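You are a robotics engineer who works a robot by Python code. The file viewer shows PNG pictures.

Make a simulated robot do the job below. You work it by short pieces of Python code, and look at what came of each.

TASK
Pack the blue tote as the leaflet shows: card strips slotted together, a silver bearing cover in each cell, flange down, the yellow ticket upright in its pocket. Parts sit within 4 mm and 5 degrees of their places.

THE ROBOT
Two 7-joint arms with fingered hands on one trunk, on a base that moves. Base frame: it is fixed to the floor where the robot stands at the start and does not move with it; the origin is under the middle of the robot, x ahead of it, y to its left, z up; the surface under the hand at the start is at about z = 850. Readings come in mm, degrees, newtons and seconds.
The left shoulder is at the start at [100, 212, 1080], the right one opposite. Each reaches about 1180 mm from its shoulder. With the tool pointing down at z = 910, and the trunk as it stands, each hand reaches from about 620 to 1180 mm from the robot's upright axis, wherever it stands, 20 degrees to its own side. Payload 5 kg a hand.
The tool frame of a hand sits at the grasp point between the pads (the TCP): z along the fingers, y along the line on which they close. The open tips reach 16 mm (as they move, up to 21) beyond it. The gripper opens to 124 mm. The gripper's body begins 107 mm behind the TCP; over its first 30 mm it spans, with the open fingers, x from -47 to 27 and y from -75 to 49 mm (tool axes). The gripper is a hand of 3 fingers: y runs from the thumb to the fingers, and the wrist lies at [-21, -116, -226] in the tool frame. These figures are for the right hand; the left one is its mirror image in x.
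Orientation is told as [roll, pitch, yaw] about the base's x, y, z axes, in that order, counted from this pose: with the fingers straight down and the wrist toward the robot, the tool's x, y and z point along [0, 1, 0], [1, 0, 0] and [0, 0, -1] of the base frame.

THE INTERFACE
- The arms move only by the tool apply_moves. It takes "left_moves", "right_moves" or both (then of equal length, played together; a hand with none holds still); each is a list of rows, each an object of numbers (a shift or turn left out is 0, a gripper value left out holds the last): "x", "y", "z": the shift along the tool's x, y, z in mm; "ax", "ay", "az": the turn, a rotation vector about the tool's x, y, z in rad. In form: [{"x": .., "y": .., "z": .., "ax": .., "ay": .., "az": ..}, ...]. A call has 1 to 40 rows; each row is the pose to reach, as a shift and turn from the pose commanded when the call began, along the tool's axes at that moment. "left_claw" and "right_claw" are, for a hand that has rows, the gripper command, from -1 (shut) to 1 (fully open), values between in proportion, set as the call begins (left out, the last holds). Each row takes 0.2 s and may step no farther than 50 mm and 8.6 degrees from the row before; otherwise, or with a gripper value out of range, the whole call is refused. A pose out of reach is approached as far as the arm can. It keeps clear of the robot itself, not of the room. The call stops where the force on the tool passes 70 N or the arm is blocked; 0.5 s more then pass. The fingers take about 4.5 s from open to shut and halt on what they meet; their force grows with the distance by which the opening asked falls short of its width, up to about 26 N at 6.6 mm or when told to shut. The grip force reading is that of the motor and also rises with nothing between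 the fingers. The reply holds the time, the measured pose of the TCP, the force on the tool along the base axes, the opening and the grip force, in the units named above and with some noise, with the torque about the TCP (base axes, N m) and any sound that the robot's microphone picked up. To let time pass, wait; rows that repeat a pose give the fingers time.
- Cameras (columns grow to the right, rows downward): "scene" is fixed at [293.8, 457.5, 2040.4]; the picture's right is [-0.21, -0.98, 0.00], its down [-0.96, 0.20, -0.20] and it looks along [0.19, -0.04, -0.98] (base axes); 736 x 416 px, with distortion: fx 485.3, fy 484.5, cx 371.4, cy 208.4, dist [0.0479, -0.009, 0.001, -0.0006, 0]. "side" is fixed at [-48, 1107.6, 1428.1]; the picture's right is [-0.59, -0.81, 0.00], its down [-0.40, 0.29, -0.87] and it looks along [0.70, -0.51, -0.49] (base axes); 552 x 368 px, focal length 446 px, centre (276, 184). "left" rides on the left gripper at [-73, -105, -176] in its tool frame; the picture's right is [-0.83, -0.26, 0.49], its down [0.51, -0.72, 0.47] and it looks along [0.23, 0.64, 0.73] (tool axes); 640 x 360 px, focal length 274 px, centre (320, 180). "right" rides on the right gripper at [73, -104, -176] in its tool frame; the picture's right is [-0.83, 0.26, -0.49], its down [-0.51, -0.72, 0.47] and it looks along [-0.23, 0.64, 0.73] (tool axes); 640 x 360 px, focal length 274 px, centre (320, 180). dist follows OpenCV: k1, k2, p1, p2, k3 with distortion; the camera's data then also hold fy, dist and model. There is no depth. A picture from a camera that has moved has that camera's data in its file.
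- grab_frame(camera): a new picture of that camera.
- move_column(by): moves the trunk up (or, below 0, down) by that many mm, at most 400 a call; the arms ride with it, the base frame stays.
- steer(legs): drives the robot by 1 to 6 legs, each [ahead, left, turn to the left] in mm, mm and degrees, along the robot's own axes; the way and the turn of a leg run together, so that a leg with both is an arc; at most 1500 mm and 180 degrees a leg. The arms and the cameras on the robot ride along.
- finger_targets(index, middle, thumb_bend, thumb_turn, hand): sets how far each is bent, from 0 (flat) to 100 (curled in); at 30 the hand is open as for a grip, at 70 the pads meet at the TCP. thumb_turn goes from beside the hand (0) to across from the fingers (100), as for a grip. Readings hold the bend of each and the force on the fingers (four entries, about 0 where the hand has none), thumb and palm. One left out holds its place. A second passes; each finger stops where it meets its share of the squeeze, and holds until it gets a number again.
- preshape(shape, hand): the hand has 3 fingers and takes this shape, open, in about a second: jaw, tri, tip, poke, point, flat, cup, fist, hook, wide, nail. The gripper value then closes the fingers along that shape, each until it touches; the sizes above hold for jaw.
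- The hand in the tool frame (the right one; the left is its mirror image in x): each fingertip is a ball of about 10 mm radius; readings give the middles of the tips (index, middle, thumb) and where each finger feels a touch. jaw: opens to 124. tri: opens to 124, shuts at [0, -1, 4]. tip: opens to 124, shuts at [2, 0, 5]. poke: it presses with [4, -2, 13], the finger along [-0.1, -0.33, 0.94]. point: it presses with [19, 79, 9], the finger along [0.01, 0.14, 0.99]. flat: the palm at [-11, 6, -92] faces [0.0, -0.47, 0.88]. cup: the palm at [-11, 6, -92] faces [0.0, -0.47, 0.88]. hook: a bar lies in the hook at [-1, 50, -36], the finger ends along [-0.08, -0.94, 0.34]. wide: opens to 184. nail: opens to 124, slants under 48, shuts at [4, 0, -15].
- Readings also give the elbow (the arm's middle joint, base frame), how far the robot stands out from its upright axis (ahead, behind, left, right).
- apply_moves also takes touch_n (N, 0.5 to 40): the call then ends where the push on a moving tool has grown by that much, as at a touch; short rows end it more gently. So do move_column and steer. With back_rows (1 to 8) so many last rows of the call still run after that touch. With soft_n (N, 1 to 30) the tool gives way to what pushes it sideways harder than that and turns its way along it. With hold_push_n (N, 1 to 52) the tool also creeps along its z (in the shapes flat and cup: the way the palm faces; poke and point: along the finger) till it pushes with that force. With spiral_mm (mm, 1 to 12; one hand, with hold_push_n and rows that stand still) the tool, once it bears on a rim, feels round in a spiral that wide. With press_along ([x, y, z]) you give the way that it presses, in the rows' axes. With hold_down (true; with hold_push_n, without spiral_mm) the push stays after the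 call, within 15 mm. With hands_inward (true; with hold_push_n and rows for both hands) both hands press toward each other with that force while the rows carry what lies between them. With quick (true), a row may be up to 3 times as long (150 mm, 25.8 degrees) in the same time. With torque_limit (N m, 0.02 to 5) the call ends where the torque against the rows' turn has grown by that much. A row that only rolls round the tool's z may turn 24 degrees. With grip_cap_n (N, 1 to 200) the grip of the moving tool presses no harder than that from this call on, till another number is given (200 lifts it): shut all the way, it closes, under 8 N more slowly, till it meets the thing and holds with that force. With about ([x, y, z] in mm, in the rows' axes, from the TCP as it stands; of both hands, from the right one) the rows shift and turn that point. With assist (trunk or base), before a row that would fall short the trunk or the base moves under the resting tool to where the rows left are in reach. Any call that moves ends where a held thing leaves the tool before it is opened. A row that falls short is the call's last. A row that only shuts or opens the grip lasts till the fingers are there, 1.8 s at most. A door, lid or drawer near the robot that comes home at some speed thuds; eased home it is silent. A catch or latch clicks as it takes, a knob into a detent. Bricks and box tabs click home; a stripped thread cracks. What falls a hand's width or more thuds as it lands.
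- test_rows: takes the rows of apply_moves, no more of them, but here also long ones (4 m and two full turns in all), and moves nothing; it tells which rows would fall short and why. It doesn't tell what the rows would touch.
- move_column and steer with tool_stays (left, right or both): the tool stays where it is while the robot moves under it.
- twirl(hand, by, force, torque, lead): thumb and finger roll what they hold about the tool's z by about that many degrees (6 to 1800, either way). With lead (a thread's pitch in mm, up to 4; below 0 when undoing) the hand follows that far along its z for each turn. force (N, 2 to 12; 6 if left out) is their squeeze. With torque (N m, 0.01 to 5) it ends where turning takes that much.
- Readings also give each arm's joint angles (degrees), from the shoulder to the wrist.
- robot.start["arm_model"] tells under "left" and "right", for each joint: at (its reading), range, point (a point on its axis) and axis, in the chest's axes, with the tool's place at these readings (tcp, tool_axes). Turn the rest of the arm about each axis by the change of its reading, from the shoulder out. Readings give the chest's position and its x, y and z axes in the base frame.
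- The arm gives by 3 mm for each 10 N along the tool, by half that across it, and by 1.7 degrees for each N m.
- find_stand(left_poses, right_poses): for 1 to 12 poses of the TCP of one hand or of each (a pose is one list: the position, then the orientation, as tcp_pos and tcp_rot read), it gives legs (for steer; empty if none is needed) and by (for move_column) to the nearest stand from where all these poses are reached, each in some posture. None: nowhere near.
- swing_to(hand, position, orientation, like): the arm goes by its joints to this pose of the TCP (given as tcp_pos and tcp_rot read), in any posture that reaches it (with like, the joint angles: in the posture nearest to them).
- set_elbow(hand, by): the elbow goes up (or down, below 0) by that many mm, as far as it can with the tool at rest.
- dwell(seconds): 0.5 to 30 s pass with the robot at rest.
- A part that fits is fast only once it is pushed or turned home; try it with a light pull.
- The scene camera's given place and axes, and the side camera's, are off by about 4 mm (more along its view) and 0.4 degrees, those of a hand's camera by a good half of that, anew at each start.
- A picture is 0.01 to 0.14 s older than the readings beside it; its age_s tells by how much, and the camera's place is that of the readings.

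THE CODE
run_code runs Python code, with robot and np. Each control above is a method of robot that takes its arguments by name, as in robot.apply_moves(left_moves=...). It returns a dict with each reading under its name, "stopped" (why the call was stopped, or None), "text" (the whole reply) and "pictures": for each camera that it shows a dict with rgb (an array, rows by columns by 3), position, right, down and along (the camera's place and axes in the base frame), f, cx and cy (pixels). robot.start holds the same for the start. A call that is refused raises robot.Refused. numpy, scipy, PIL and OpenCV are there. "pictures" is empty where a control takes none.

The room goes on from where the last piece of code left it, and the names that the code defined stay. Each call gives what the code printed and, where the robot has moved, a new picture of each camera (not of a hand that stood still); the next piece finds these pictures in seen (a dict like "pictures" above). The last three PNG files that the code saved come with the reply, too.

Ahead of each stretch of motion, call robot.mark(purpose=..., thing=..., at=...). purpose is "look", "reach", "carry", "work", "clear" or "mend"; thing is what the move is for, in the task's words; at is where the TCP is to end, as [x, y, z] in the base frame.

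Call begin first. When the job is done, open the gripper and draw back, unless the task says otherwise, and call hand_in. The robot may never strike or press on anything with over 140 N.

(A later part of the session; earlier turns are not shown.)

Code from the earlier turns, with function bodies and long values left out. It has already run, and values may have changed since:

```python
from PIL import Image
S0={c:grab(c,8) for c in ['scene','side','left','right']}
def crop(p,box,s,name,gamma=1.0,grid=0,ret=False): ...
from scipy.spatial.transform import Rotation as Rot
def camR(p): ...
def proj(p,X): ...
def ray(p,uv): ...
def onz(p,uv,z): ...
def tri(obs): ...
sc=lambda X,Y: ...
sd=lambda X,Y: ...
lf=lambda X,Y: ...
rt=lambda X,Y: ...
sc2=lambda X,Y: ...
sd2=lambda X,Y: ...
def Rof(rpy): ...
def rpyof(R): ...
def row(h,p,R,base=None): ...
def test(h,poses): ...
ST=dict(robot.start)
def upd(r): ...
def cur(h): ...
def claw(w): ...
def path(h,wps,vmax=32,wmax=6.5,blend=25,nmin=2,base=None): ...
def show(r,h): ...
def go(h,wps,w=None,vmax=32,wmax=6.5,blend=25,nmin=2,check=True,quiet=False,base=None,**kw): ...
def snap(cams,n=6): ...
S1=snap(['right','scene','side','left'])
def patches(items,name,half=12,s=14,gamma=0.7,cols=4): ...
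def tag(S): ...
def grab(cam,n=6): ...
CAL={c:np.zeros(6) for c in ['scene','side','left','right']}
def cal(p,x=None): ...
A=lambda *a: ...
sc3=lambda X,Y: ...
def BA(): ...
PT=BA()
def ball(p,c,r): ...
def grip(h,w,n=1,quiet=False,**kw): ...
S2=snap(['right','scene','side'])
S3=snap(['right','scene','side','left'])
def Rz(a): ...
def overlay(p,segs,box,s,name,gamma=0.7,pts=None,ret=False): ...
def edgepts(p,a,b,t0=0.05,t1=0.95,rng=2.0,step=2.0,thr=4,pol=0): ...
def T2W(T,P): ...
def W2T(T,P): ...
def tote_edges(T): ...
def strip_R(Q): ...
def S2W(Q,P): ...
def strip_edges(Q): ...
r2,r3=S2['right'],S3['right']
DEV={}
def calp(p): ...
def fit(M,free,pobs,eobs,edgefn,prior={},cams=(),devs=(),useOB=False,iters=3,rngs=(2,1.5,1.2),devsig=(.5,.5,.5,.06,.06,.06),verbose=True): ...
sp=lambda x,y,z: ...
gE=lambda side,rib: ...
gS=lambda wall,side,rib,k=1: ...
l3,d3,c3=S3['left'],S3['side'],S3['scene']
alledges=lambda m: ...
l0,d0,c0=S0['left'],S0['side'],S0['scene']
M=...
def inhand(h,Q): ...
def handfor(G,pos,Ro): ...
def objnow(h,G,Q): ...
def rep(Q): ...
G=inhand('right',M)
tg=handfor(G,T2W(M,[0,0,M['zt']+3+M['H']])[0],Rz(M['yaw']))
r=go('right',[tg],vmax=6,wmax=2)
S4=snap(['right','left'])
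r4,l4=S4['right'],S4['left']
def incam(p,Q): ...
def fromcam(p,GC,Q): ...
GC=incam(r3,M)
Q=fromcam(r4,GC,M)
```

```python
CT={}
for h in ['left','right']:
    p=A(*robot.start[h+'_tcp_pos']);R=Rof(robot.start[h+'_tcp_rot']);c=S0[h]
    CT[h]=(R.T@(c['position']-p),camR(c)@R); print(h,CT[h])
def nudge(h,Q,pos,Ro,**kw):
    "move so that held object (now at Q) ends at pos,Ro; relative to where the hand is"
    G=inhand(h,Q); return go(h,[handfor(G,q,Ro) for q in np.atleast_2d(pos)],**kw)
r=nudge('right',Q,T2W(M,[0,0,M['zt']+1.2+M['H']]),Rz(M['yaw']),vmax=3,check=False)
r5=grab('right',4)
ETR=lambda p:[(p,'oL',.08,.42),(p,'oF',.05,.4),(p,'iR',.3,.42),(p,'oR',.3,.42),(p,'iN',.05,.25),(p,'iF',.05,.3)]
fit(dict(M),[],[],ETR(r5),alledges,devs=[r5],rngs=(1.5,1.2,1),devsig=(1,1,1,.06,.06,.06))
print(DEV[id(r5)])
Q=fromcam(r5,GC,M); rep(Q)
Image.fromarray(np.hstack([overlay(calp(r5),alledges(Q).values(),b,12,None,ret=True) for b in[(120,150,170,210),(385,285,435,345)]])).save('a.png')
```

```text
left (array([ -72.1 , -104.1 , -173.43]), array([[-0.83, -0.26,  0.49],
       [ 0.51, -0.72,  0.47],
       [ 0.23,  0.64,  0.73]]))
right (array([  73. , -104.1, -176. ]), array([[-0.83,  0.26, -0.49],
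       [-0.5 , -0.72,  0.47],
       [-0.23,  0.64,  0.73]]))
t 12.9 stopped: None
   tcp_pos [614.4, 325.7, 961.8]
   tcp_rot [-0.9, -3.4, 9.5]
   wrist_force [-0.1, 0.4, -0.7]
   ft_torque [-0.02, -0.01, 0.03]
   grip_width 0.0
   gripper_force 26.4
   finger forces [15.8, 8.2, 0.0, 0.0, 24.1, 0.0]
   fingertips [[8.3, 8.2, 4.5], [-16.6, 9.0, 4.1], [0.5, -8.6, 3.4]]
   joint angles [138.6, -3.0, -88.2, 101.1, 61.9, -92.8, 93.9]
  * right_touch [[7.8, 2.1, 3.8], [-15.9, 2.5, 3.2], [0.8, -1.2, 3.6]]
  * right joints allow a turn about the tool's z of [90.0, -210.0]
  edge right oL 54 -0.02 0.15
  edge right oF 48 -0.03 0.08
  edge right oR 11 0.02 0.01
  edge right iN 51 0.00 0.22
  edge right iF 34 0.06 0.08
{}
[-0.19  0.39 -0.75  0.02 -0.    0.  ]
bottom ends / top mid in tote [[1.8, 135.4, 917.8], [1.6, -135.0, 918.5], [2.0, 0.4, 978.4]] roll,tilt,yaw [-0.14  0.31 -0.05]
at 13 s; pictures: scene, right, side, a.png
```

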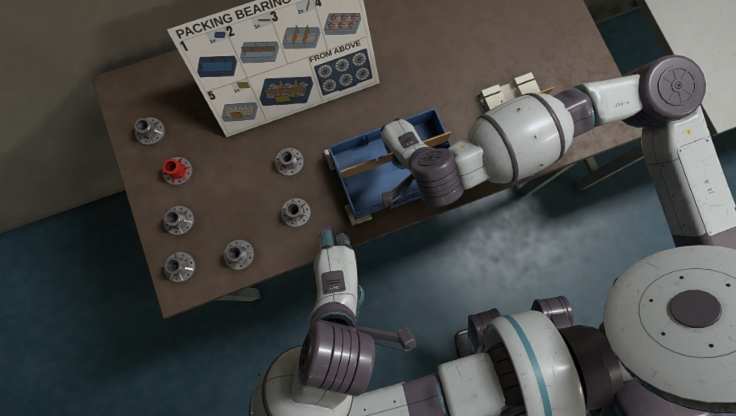

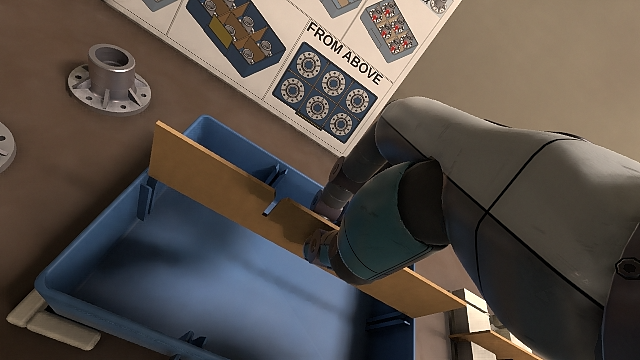

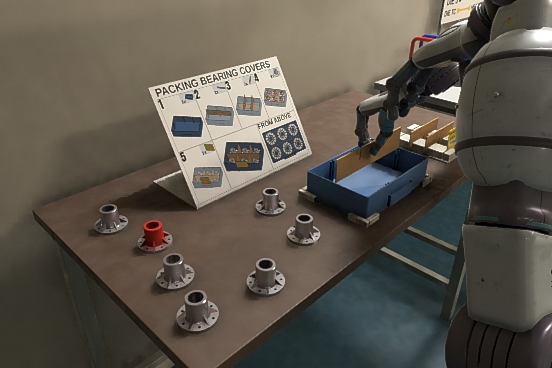

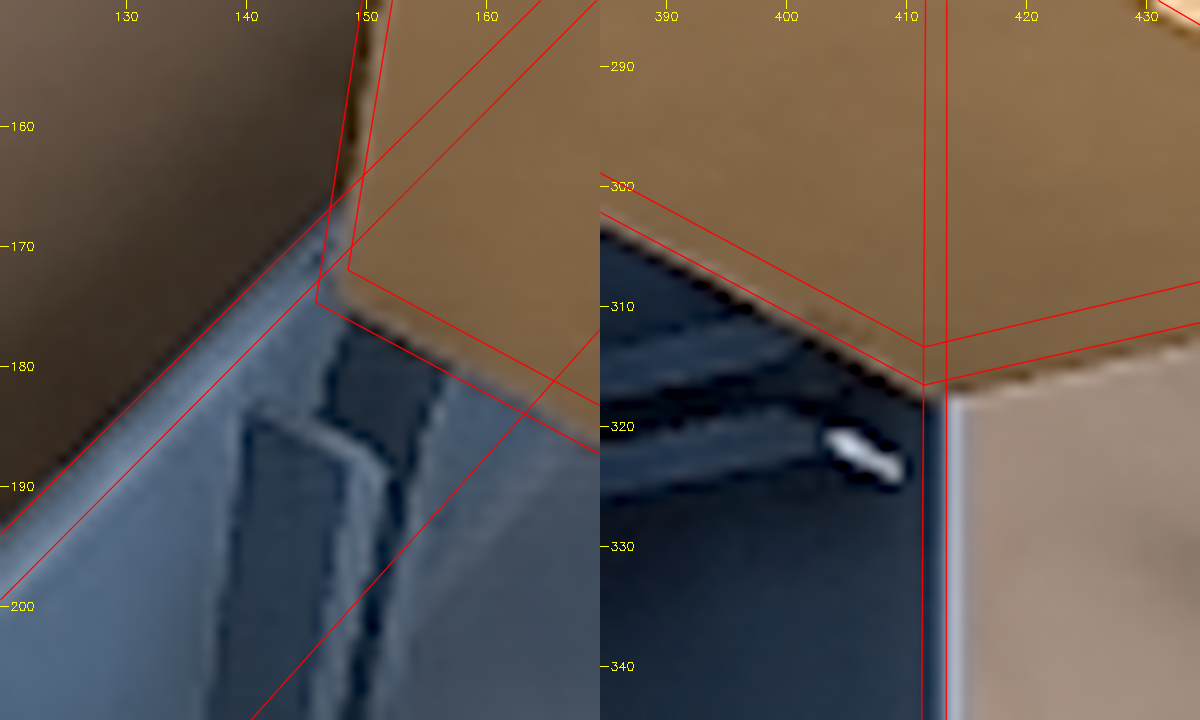

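```python
S5=snap(['right','left','side','scene'])
r5,l5,d5,c5=[S5[k] for k in ['right','left','side','scene']]
DEV[id(l5)]=DEV[id(l3)]
ESF=lambda r,l,d,c:[(r,'sTf',.02,.25),(r,'sTn',.02,.25),(r,'sBn',.05,.5),(r,'sBn',.8,.95),(r,'sLn',.1,.8),(r,'sRn',.1,.6),(r,'sTn',.85,.98),(l,'sBn',.05,.95),(l,'sRn',.1,.9),(l,'sLn',.1,.9),(d,'sBn',.05,.95),(c,'sBn',.05,.4),(c,'sLn',.1,.9),(c,'sTf',.03,.25),(d,'sLf',.1,.9)]
Q['syaw']-=.5
Q=fit(Q,['sx','sy','sz','syaw','sroll','stilt'],[],ETR(r5)+ESF(r5,l5,d5,c5),alledges,devs=[r5],rngs=(1.5,1.2,1),devsig=(1,1,1,.06,.06,.06))
rep(Q);print(DEV[id(r5)])
overlay(calp(r5),alledges(Q).values(),(30,100,490,360),3,'a.png')
```

```text
edge right oL 54 0.02 0.14
  edge right oF 48 -0.06 0.06
  edge right oR 11 0.08 0.01
  edge right iN 50 0.02 0.22
  edge right iF 34 0.02 0.08
  edge right sTf 50 0.05 0.06
  edge right sTn 51 -0.05 0.11
  edge right sBn 75 0.07 0.13
  edge right sBn 18 0.02 0.07
  edge right sLn 18 0.02 0.17
  edge right sRn 14 0.11 0.10
  edge right sTn 18 0.04 0.04
  edge left sBn 57 -0.26 0.11
  edge left sRn 11 -0.26 0.12
  edge left sLn 8 0.13 0.41
  edge side sBn 32 -0.03 0.21
  edge scene sBn 19 0.04 0.07
  edge scene sLn 2 -0.35 0.15
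  edge scene sTf 7 0.07 0.27
  edge side sLf 8 0.41 0.53
{'sx': '617.12+-0.19', 'sy': '325.38+-0.27', 'sz': '978.17+-0.26', 'syaw': '8.51+-0.12', 'sroll': '-0.60+-0.16', 'stilt': '0.28+-0.15'}
bottom ends / top mid in tote [[3.2, 135.1, 916.5], [0.3, -135.3, 919.3], [2.1, 0.5, 978.2]] roll,tilt,yaw [-0.6   0.28 -0.62]
[-0.27  0.39 -0.71  0.    0.01  0.04]
at 13 s; pictures: a.png
```

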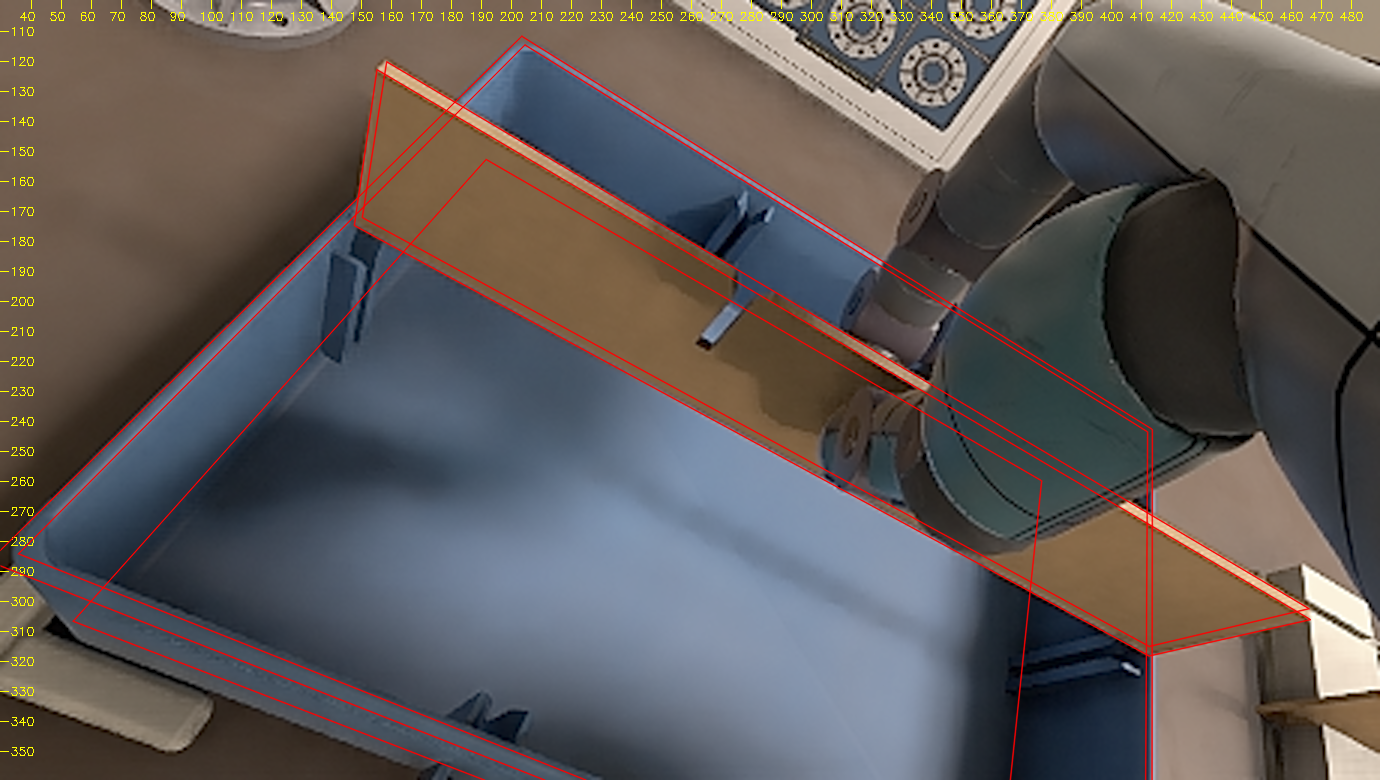

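```python
GC=incam(r5,Q)
r=nudge('right',Q,T2W(M,[[0.6,0,M['zt']-1+M['H']],[0.6,0,M['zt']-14+M['H']]]),Rz(M['yaw']),vmax=3.5,blend=1,check=False,touch_n=3)
def look_long(Q):
    S=snap(['right','left','side','scene'],4)
    rr,l,d,c=[S[k] for k in ['right','left','side','scene']]; KEEP.append(S)
    DEV[id(l)]=DEV[id(l3)]; DEV.pop(id(rr),None)
    Q=fromcam(rr,GC,Q)
    return S,Q
KEEP=[S0,S1,S2,S3,S4,S5]
S6,Q=look_long(Q); rep(Q)
overlay(calp(S6['right']),alledges(Q).values(),(30,100,490,360),3,'a.png')
```

```text
t 14.7 stopped: None
   tcp_pos [612.8, 324.4, 948.6]
   tcp_rot [-0.2, -3.8, 10.0]
   wrist_force [0.3, -1.4, 0.1]
   ft_torque [-0.01, 0.01, 0.05]
   grip_width 0.0
   gripper_force 25.7
   finger forces [15.7, 8.5, 0.0, 0.0, 24.2, 0.1]
   fingertips [[8.3, 8.2, 4.5], [-16.6, 9.0, 4.1], [0.5, -8.6, 3.4]]
   joint angles [137.5, -2.8, -89.0, 102.3, 60.2, -92.0, 94.8]
  * right_touch [[7.8, 1.8, 3.4], [-16.1, 2.0, 4.1], [0.0, -1.1, 4.2]]
  * right joints allow a turn about the tool's z of [90.0, -220.0]
bottom ends / top mid in tote [[0.2, 135.1, 903.2], [-0.9, -135.3, 903.2], [-0.6, -0.1, 963.5]] roll,tilt,yaw [ 0.   -0.28 -0.25]
at 15 s; pictures: scene, right, side, a.png
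```

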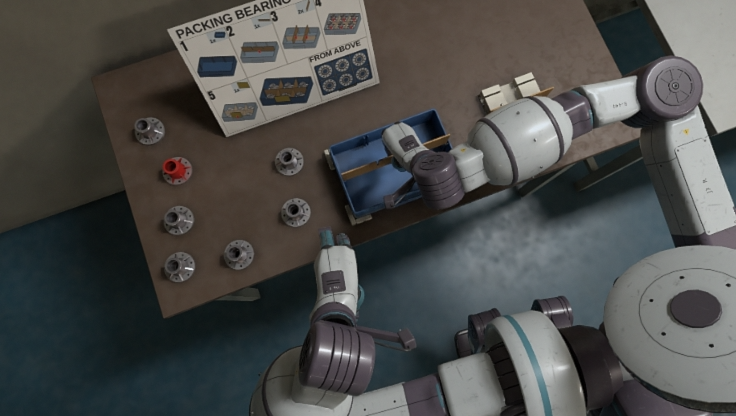

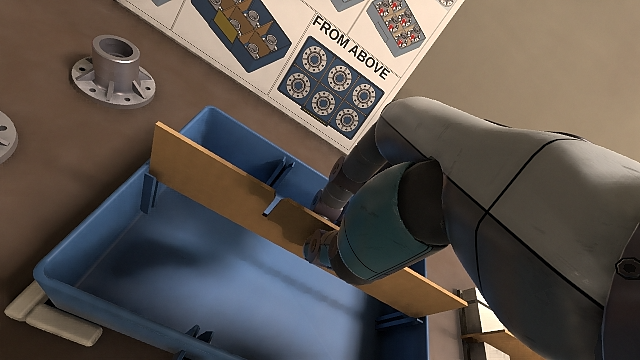

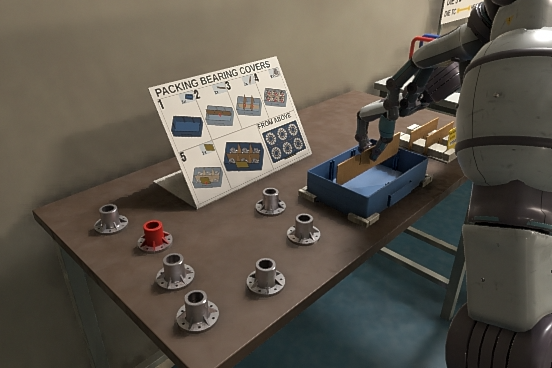

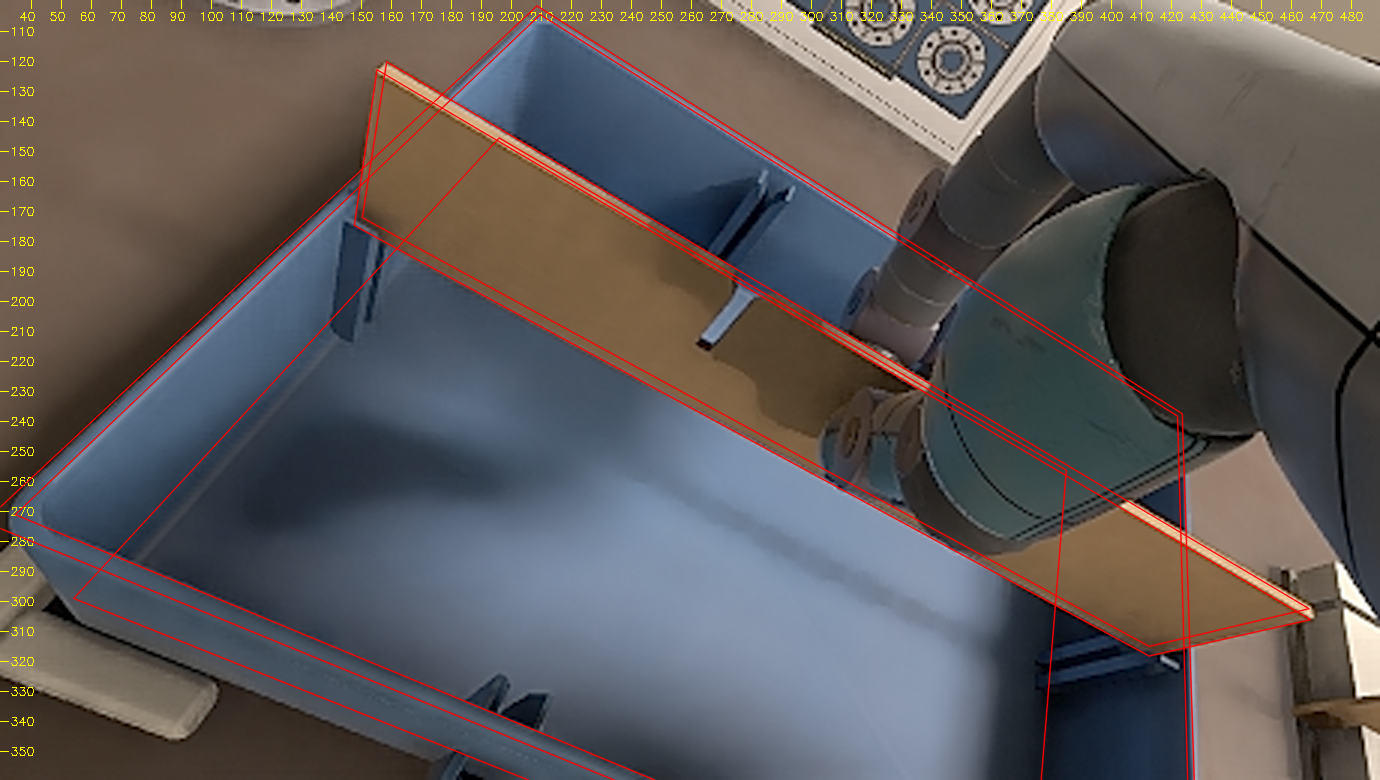

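```python
def rel(h,d,**kw):
    p,R=cur(h); return go(h,[list(p+q)+list(ST[h+'_tcp_rot']) for q in np.atleast_2d(np.array(d,float))],**kw)
r=rel('right',[0.2,0,-54],vmax=5,touch_n=5)
S7,Q=look_long(Q); rep(Q)
overlay(calp(S7['right']),alledges(Q).values(),(30,60,490,360),3,'a.png')
crop(S7['left'],(330,20,540,220),5,'b.png',0.7)
```

```text
t 18.3 stopped: stopped in row 14 (right hand): the force on the tool changed by as much as was asked; the commanded pose now lies on the row's line, as far along as the tool got
   tcp_pos [611.6, 324.8, 895.5]
   tcp_rot [-0.1, -3.8, 10.0]
   wrist_force [0.4, 1.0, 0.4]
   ft_torque [0.01, 0.02, -0.06]
   grip_width 0.0
   gripper_force 25.7
   finger forces [16.2, 8.5, 0.0, 0.1, 24.6, 0.0]
   fingertips [[8.3, 8.2, 4.5], [-16.6, 9.0, 4.1], [0.5, -8.6, 3.4]]
   joint angles [134.4, -2.9, -92.5, 103.3, 56.4, -90.4, 97.2]
  * right_touch [[7.9, 1.3, 4.0], [-16.5, 2.2, 4.0], [0.0, -0.9, 3.9]]
  * right joints allow a turn about the tool's z of [90.0, -240.0]
  * stopped in row 14 (right hand) the force on the tool changed by as much as was asked; the commanded pose now lies on the row's line, as far along as the tool got
bottom ends / top mid in tote [[-0.3, 135.1, 851.1], [-1.5, -135.3, 851.2], [-1.2, -0.1, 911.5]] roll,tilt,yaw [-0.02 -0.24 -0.26]
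at 18 s; pictures: scene, right, side, a.png, b.png
```

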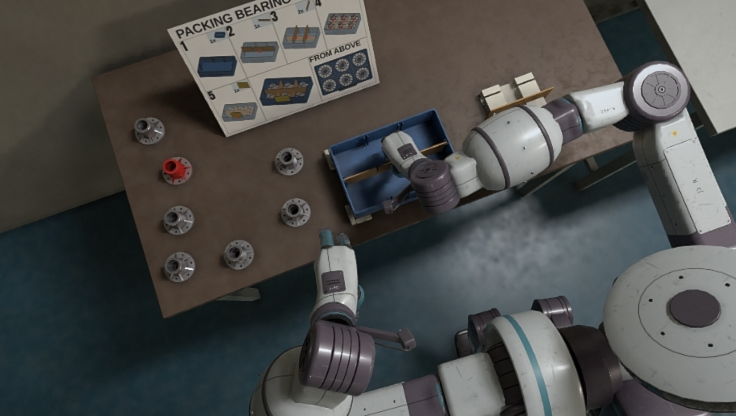

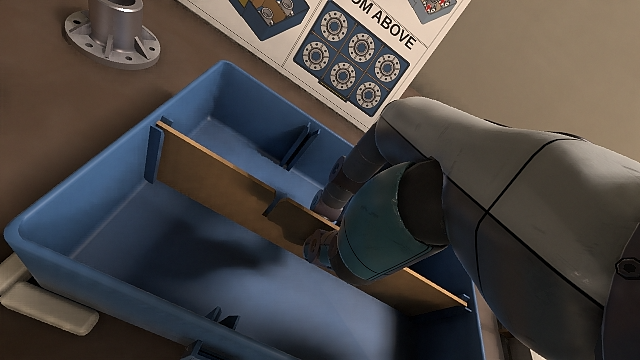

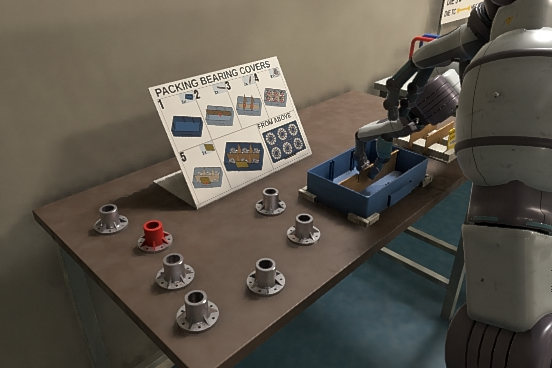

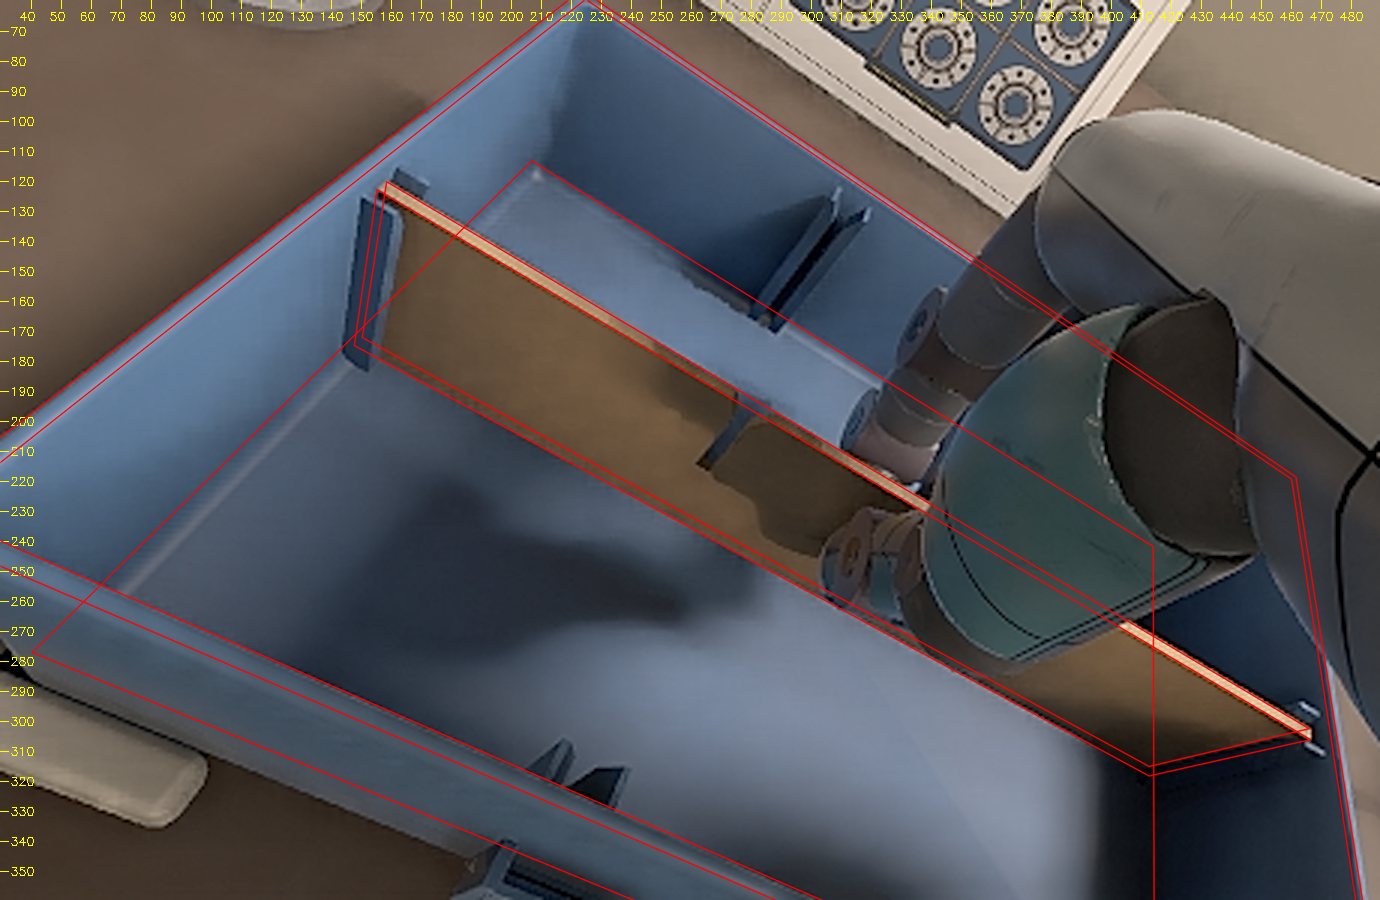

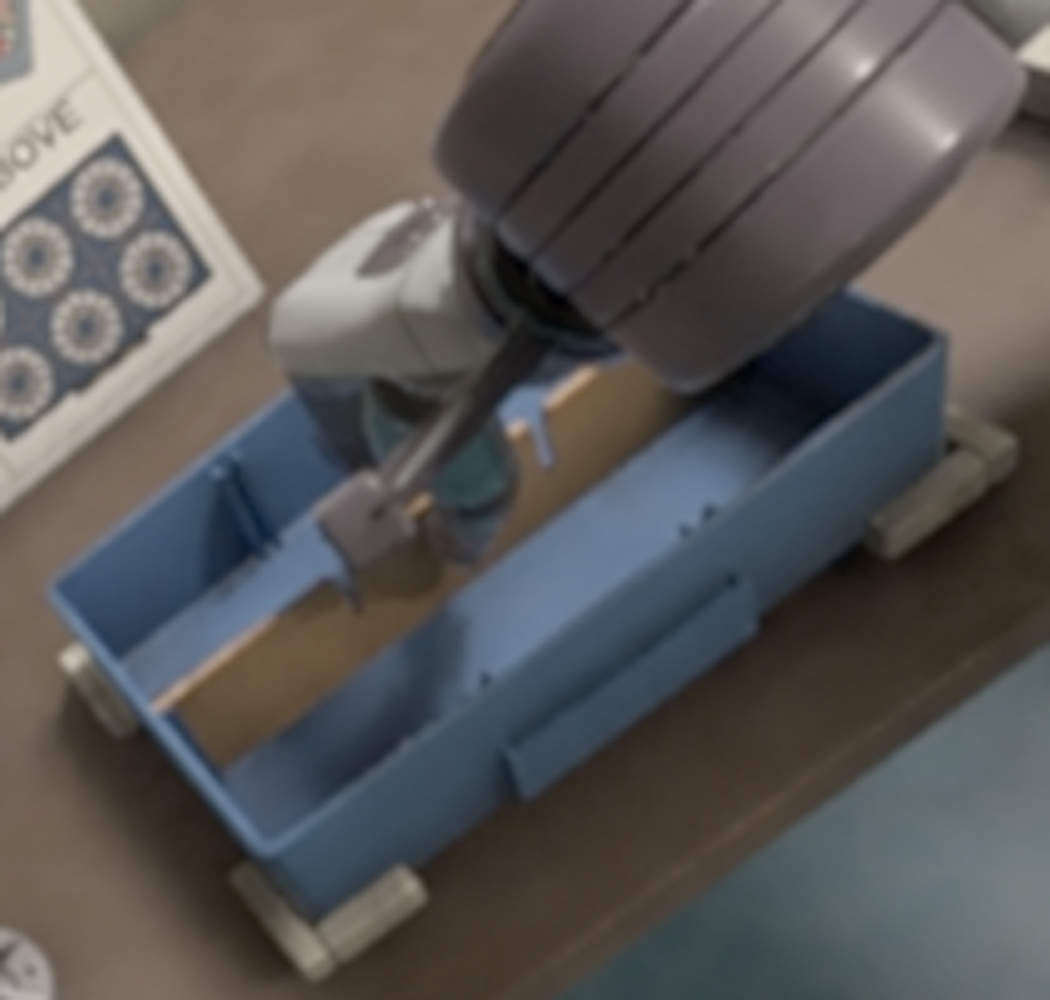

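```python
def toolray(h,uv):
    c=dict(position=CT[h][0],right=CT[h][1][0],down=CT[h][1][1],along=CT[h][1][2],f=273.6,cx=320,cy=180,name=h); c=cal(c)
    return c['position'],ray(c,uv)
for nm,uv in [('thumb joint open29',(307,268.5)),('thumb joint shut',(313.5,245)),('idx dip open29',(320,186)),('idx pip open29',(341,156)),('idx dip shut',(315.5,200)),('idx pip shut',(336,167))]:
    o,d=toolray('right',uv)
    print(nm,[o+d*(x-o[0])/d[0] for x in ((10,13,16) if 'thumb' in nm else (18,21,24))])
def truetcp(h,p):
    R=camR(p).T@CT[h][1]; return p['position']-R@CT[h][0],R
pp,RR=truetcp('right',r3)
grid=[pp+np.array([[0,y,10],[0,y,-90]])@RR.T for y in range(-60,61,20)]+[pp+np.array([[0,-60,z],[0,60,z]])@RR.T for z in range(0,-81,-20)]
overlay(calp(d3),grid,(340,85,410,160),12,'a.png')
overlay(calp(l3),grid,(360,30,450,120),10,'b.png')
for k in ['s1_l','s1_r','s2_l','s2_r','blk']: print(k,PT[k])
print(tri([(cal(p),u) for p,u in [sc3(737,772),sd(1118,245)]]), onz(cal(c0),sc3(1088,642)[1],937),onz(cal(c0),sc3(737,772)[1],937))
```

```text
thumb joint open29 [array([ 10.  , -32.62, -14.23]), array([ 13.  , -35.97, -21.94]), array([ 16.  , -39.32, -29.66])]
thumb joint shut [array([ 10.  , -14.99, -12.85]), array([ 13.  , -19.19, -20.63]), array([ 16.  , -23.4 , -28.41])]
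idx dip open29 [array([18.  , 37.38, -8.02]), array([ 21.  ,  29.63, -17.22]), array([ 24.  ,  21.88, -26.43])]
idx pip open29 [array([ 18.  ,  53.61, -33.16]), array([ 21.  ,  44.96, -40.97]), array([ 24.  ,  36.3 , -48.77])]
idx dip shut [array([18.  , 22.1 , -8.93]), array([ 21.  ,  15.2 , -18.09]), array([ 24.  ,   8.3 , -27.24])]
idx pip shut [array([ 18.  ,  43.53, -29.96]), array([ 21.  ,  35.43, -37.95]), array([ 24.  ,  27.34, -45.93])]
s1_l [691.5  69.1 913.4]
s1_r [ 719.03 -100.53  913.39]
s2_l [641.95  61.   913.36]
s2_r [ 669.44 -107.25  913.4 ]
blk [741.95  61.04 874.07]
(array([601.95,  17.06, 937.86]), [array([-0.1, -0.1]), array([0.1, 0. ])]) [616.18 -73.46 937.  ] [601.95  16.59 937.  ]
at 18 s; pictures: a.png, b.png
```

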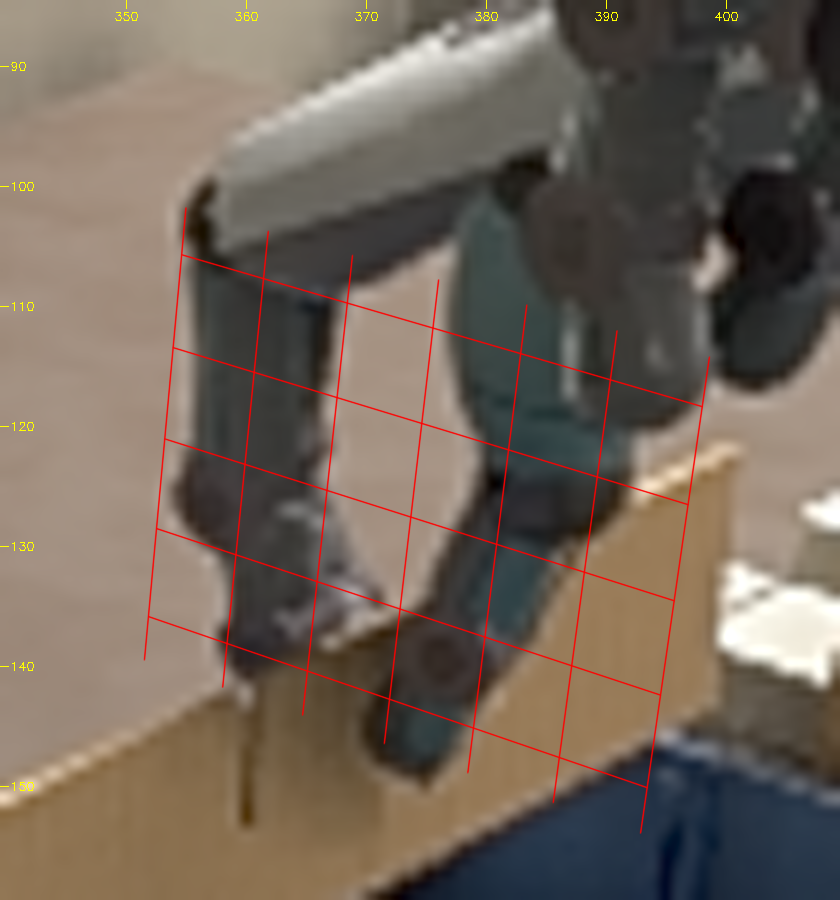

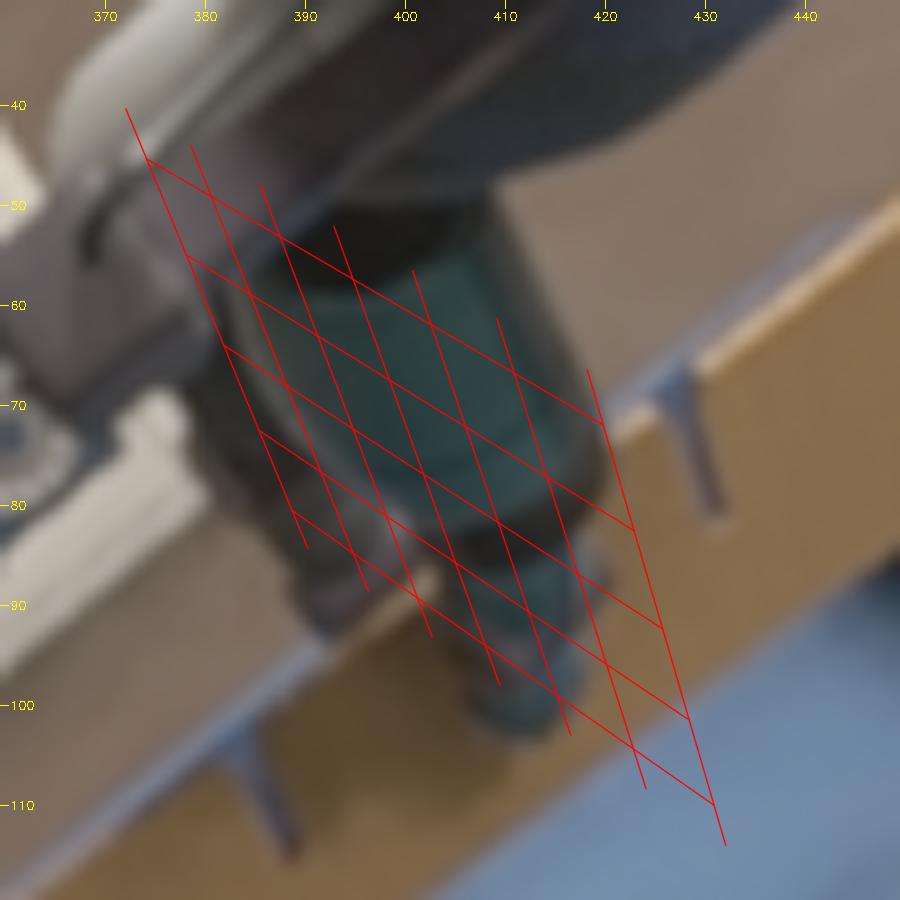

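```python
def truenow(h):
    return truetcp(h,robot.grab_frame(camera=h)['pictures'][h])
def cmdnow(h):
    p,R=truenow(h); p2,R2=cur(h)
    return (p+p2)/2,Rot.from_matrix([R,R2]).mean().as_matrix()
ey=Rz(9.3)[:,1]; ex=Rz(9.3)[:,0]
g1=(PT['s1_l']+PT['s1_r'])/2-32*ey-0.8*ex; print(g1)
robot.mark(purpose='clear',thing='long card strip',at=[612,325,896])
r=grip('right',22,quiet=True); print(r['right_grip_width'],r['right_wrist_force'])
robot.mark(purpose='reach',thing='first short card strip',at=[float(g1[0]),float(g1[1]),900])
b=cmdnow('right')
r=go('right',[[b[0][0],b[0][1],975,0,-3.6,9.3],[g1[0],g1[1],975,0,-3.6,9.3],[g1[0],g1[1],899.5,0,-3.6,9.3]],blend=[42,45],base=b,vmax=30)
print(truenow('right')[0])
S8=snap(['right','left','side','scene']); KEEP.append(S8)
crop(S8['right'],(130,130,430,360),4,'a.png',0.7,10)
crop(S8['left'],(330,0,640,220),4,'b.png',0.7,10)
```

```text
[709.65 -47.42 913.4 ]
23.2 [0.4, 1.0, 0.2]
t 24.1 stopped: None
   tcp_pos [712.0, -48.0, 898.9]
   tcp_rot [0.1, -3.6, 9.5]
   wrist_force [-0.8, -1.1, -0.1]
   ft_torque [0.05, 0.0, -0.02]
   grip_width 23.1
   gripper_force 0.0
   finger forces [0.1, 0.0, 0.0, 0.0, 0.1, 0.1]
   fingertips [[7.7, 21.1, 5.1], [-15.2, 21.1, 3.7], [-0.3, -21.9, 2.7]]
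   joint angles [130.5, 43.8, -89.4, 122.9, 55.6, -77.8, 73.5]
  * right joints allow a turn about the tool's z of [100.0, -230.0]
[711.08 -47.53 898.35]
at 24 s; pictures: scene, right, side, a.png, b.png
```

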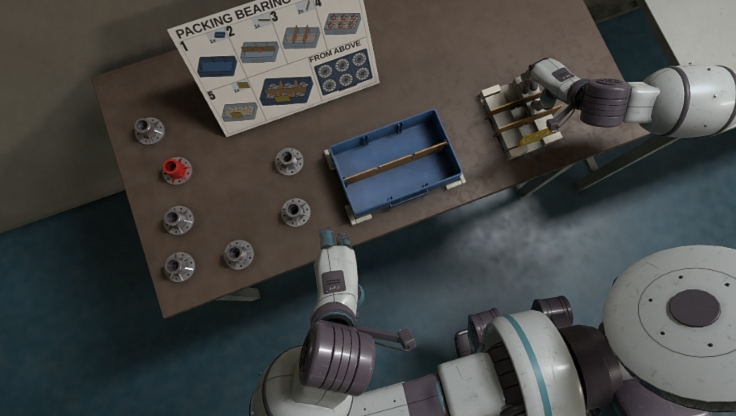

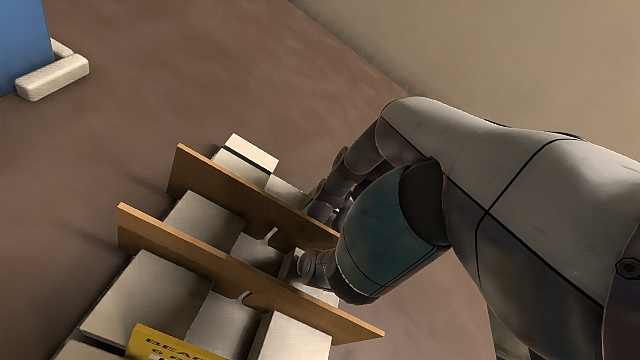

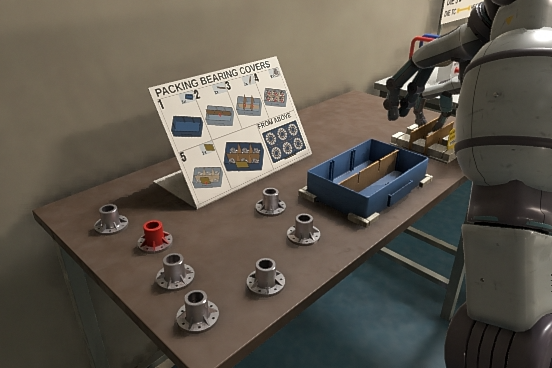

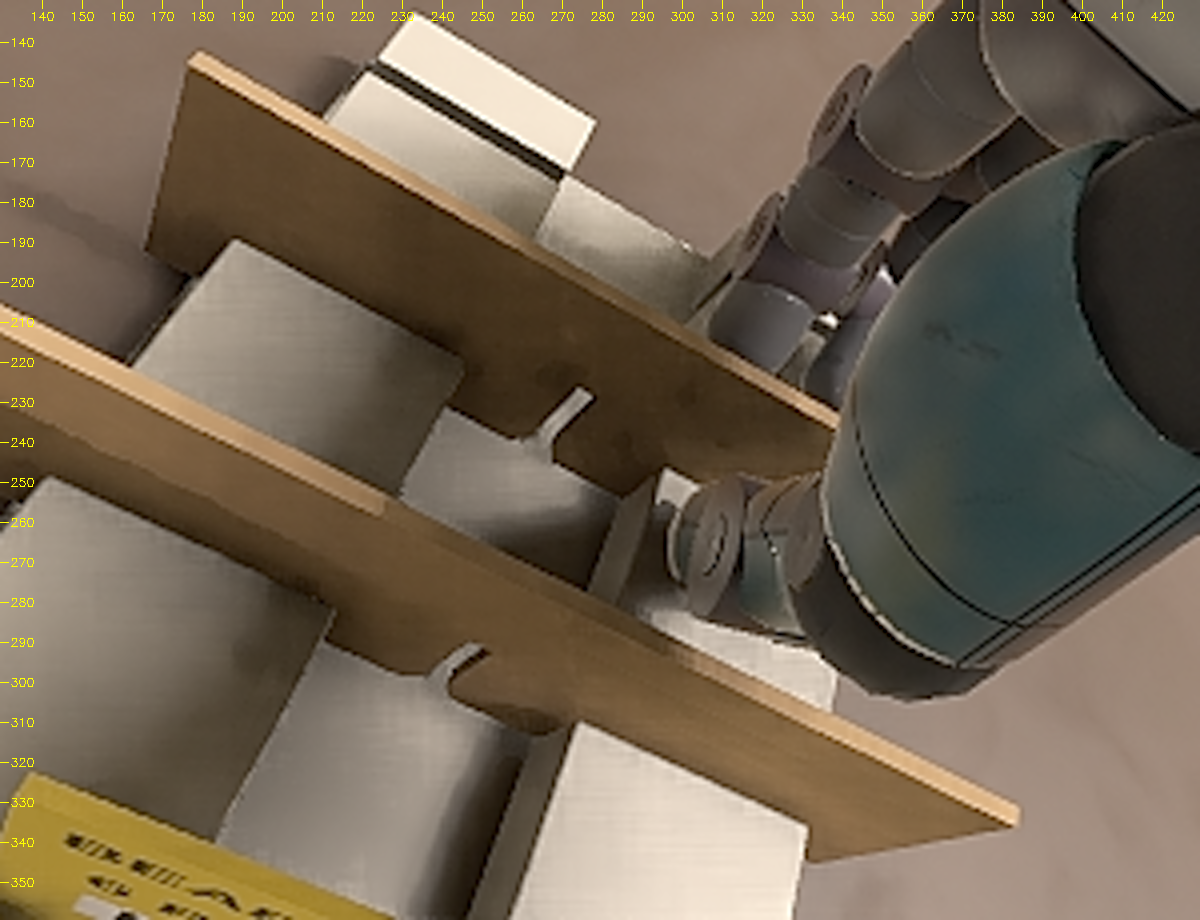

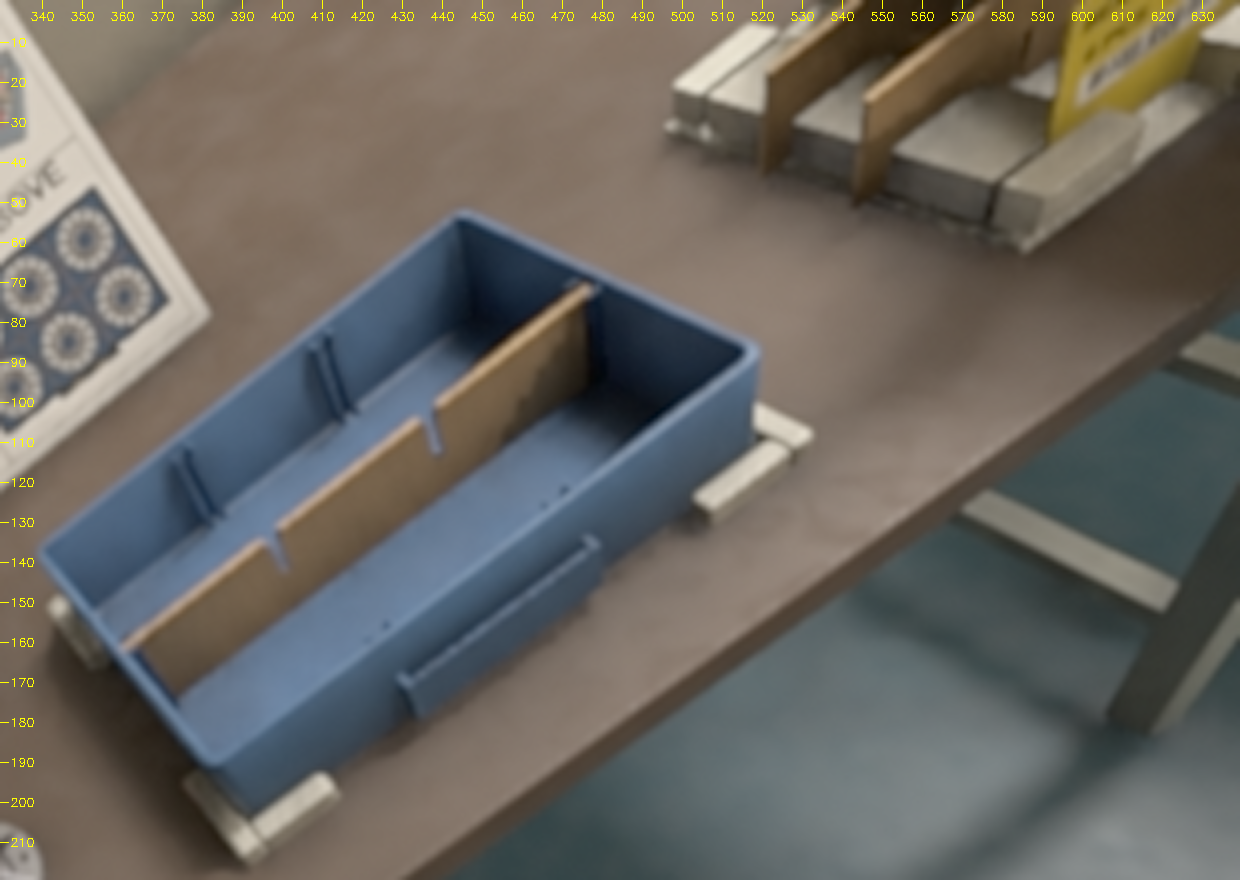

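```python
r=grip('right',0,1)
b=cmdnow('right')
hv=T2W(M,[32,45.5-3,978])[0]
robot.mark(purpose='carry',thing='first short card strip',at=[float(hv[0]),float(hv[1]),896])
r=go('right',[[b[0][0],b[0][1],1000,0,-3.6,9.4],[hv[0]+8,hv[1]-50,1000,0,-3.6,99.2],[hv[0],hv[1],975,0,-3.6,99.2]],blend=[36,40],base=b,vmax=30,wmax=7)
print(truenow('right')[0],hv)
S9=snap(['right','left','side','scene']); KEEP.append(S9)
crop(S9['right'],(100,100,500,360),3,'a.png',0.6,10)
crop(S9['left'],(330,20,540,220),5,'b.png',0.7,10)
crop(S9['side'],(295,105,445,230),8,'c.png',0.7,10)
```

```text
t 26.0 stopped: None
   tcp_pos [711.7, -47.7, 899.3]
   tcp_rot [0.1, -3.6, 9.5]
   wrist_force [0.1, -0.5, -0.9]
   ft_torque [0.0, -0.03, -0.01]
   grip_width 1.5
   gripper_force 25.7
   finger forces [14.5, 6.2, 0.1, 0.0, 21.1, 0.0]
   fingertips [[8.4, 7.6, 4.0], [-16.4, 7.2, 3.9], [-0.2, -10.8, 1.8]]
   joint angles [130.5, 43.8, -89.4, 122.9, 55.6, -77.8, 73.6]
  * left_mean force [-0.13, 0.01, -0.08]
  * right_mean force [-0.1, 0.03, 0.08]
  * right_touch [[7.1, 0.1, 5.1], [-15.2, -0.1, 3.6], [-0.4, -2.5, 3.2]]
  * right joints allow a turn about the tool's z of [100.0, -230.0]
t 30.5 stopped: None
   tcp_pos [642.6, 372.3, 975.5]
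   tcp_rot [-0.1, -4.0, 98.8]
   wrist_force [-0.9, 0.5, -0.8]
   ft_torque [0.0, -0.03, -0.01]
   grip_width 1.5
   gripper_force 26.4
   finger forces [16.6, 6.1, 0.0, 0.0, 22.6, 0.0]
   fingertips [[4.3, 5.2, 4.5], [-15.9, 7.6, 3.1], [-1.8, -9.6, 2.0]]
   joint angles [127.5, -0.4, -76.9, 80.5, 101.7, -64.1, -19.5]
  * right_touch [[4.1, -0.2, 2.4], [-16.5, -0.2, 3.2], [-2.6, -3.3, 2.4]]
  * right joints allow a turn about the tool's z of [160.0, -80.0]
[642.38 372.27 974.52] [640.   371.58 978.  ]
at 30 s; pictures: scene, right, side, a.png, b.png, c.png
```

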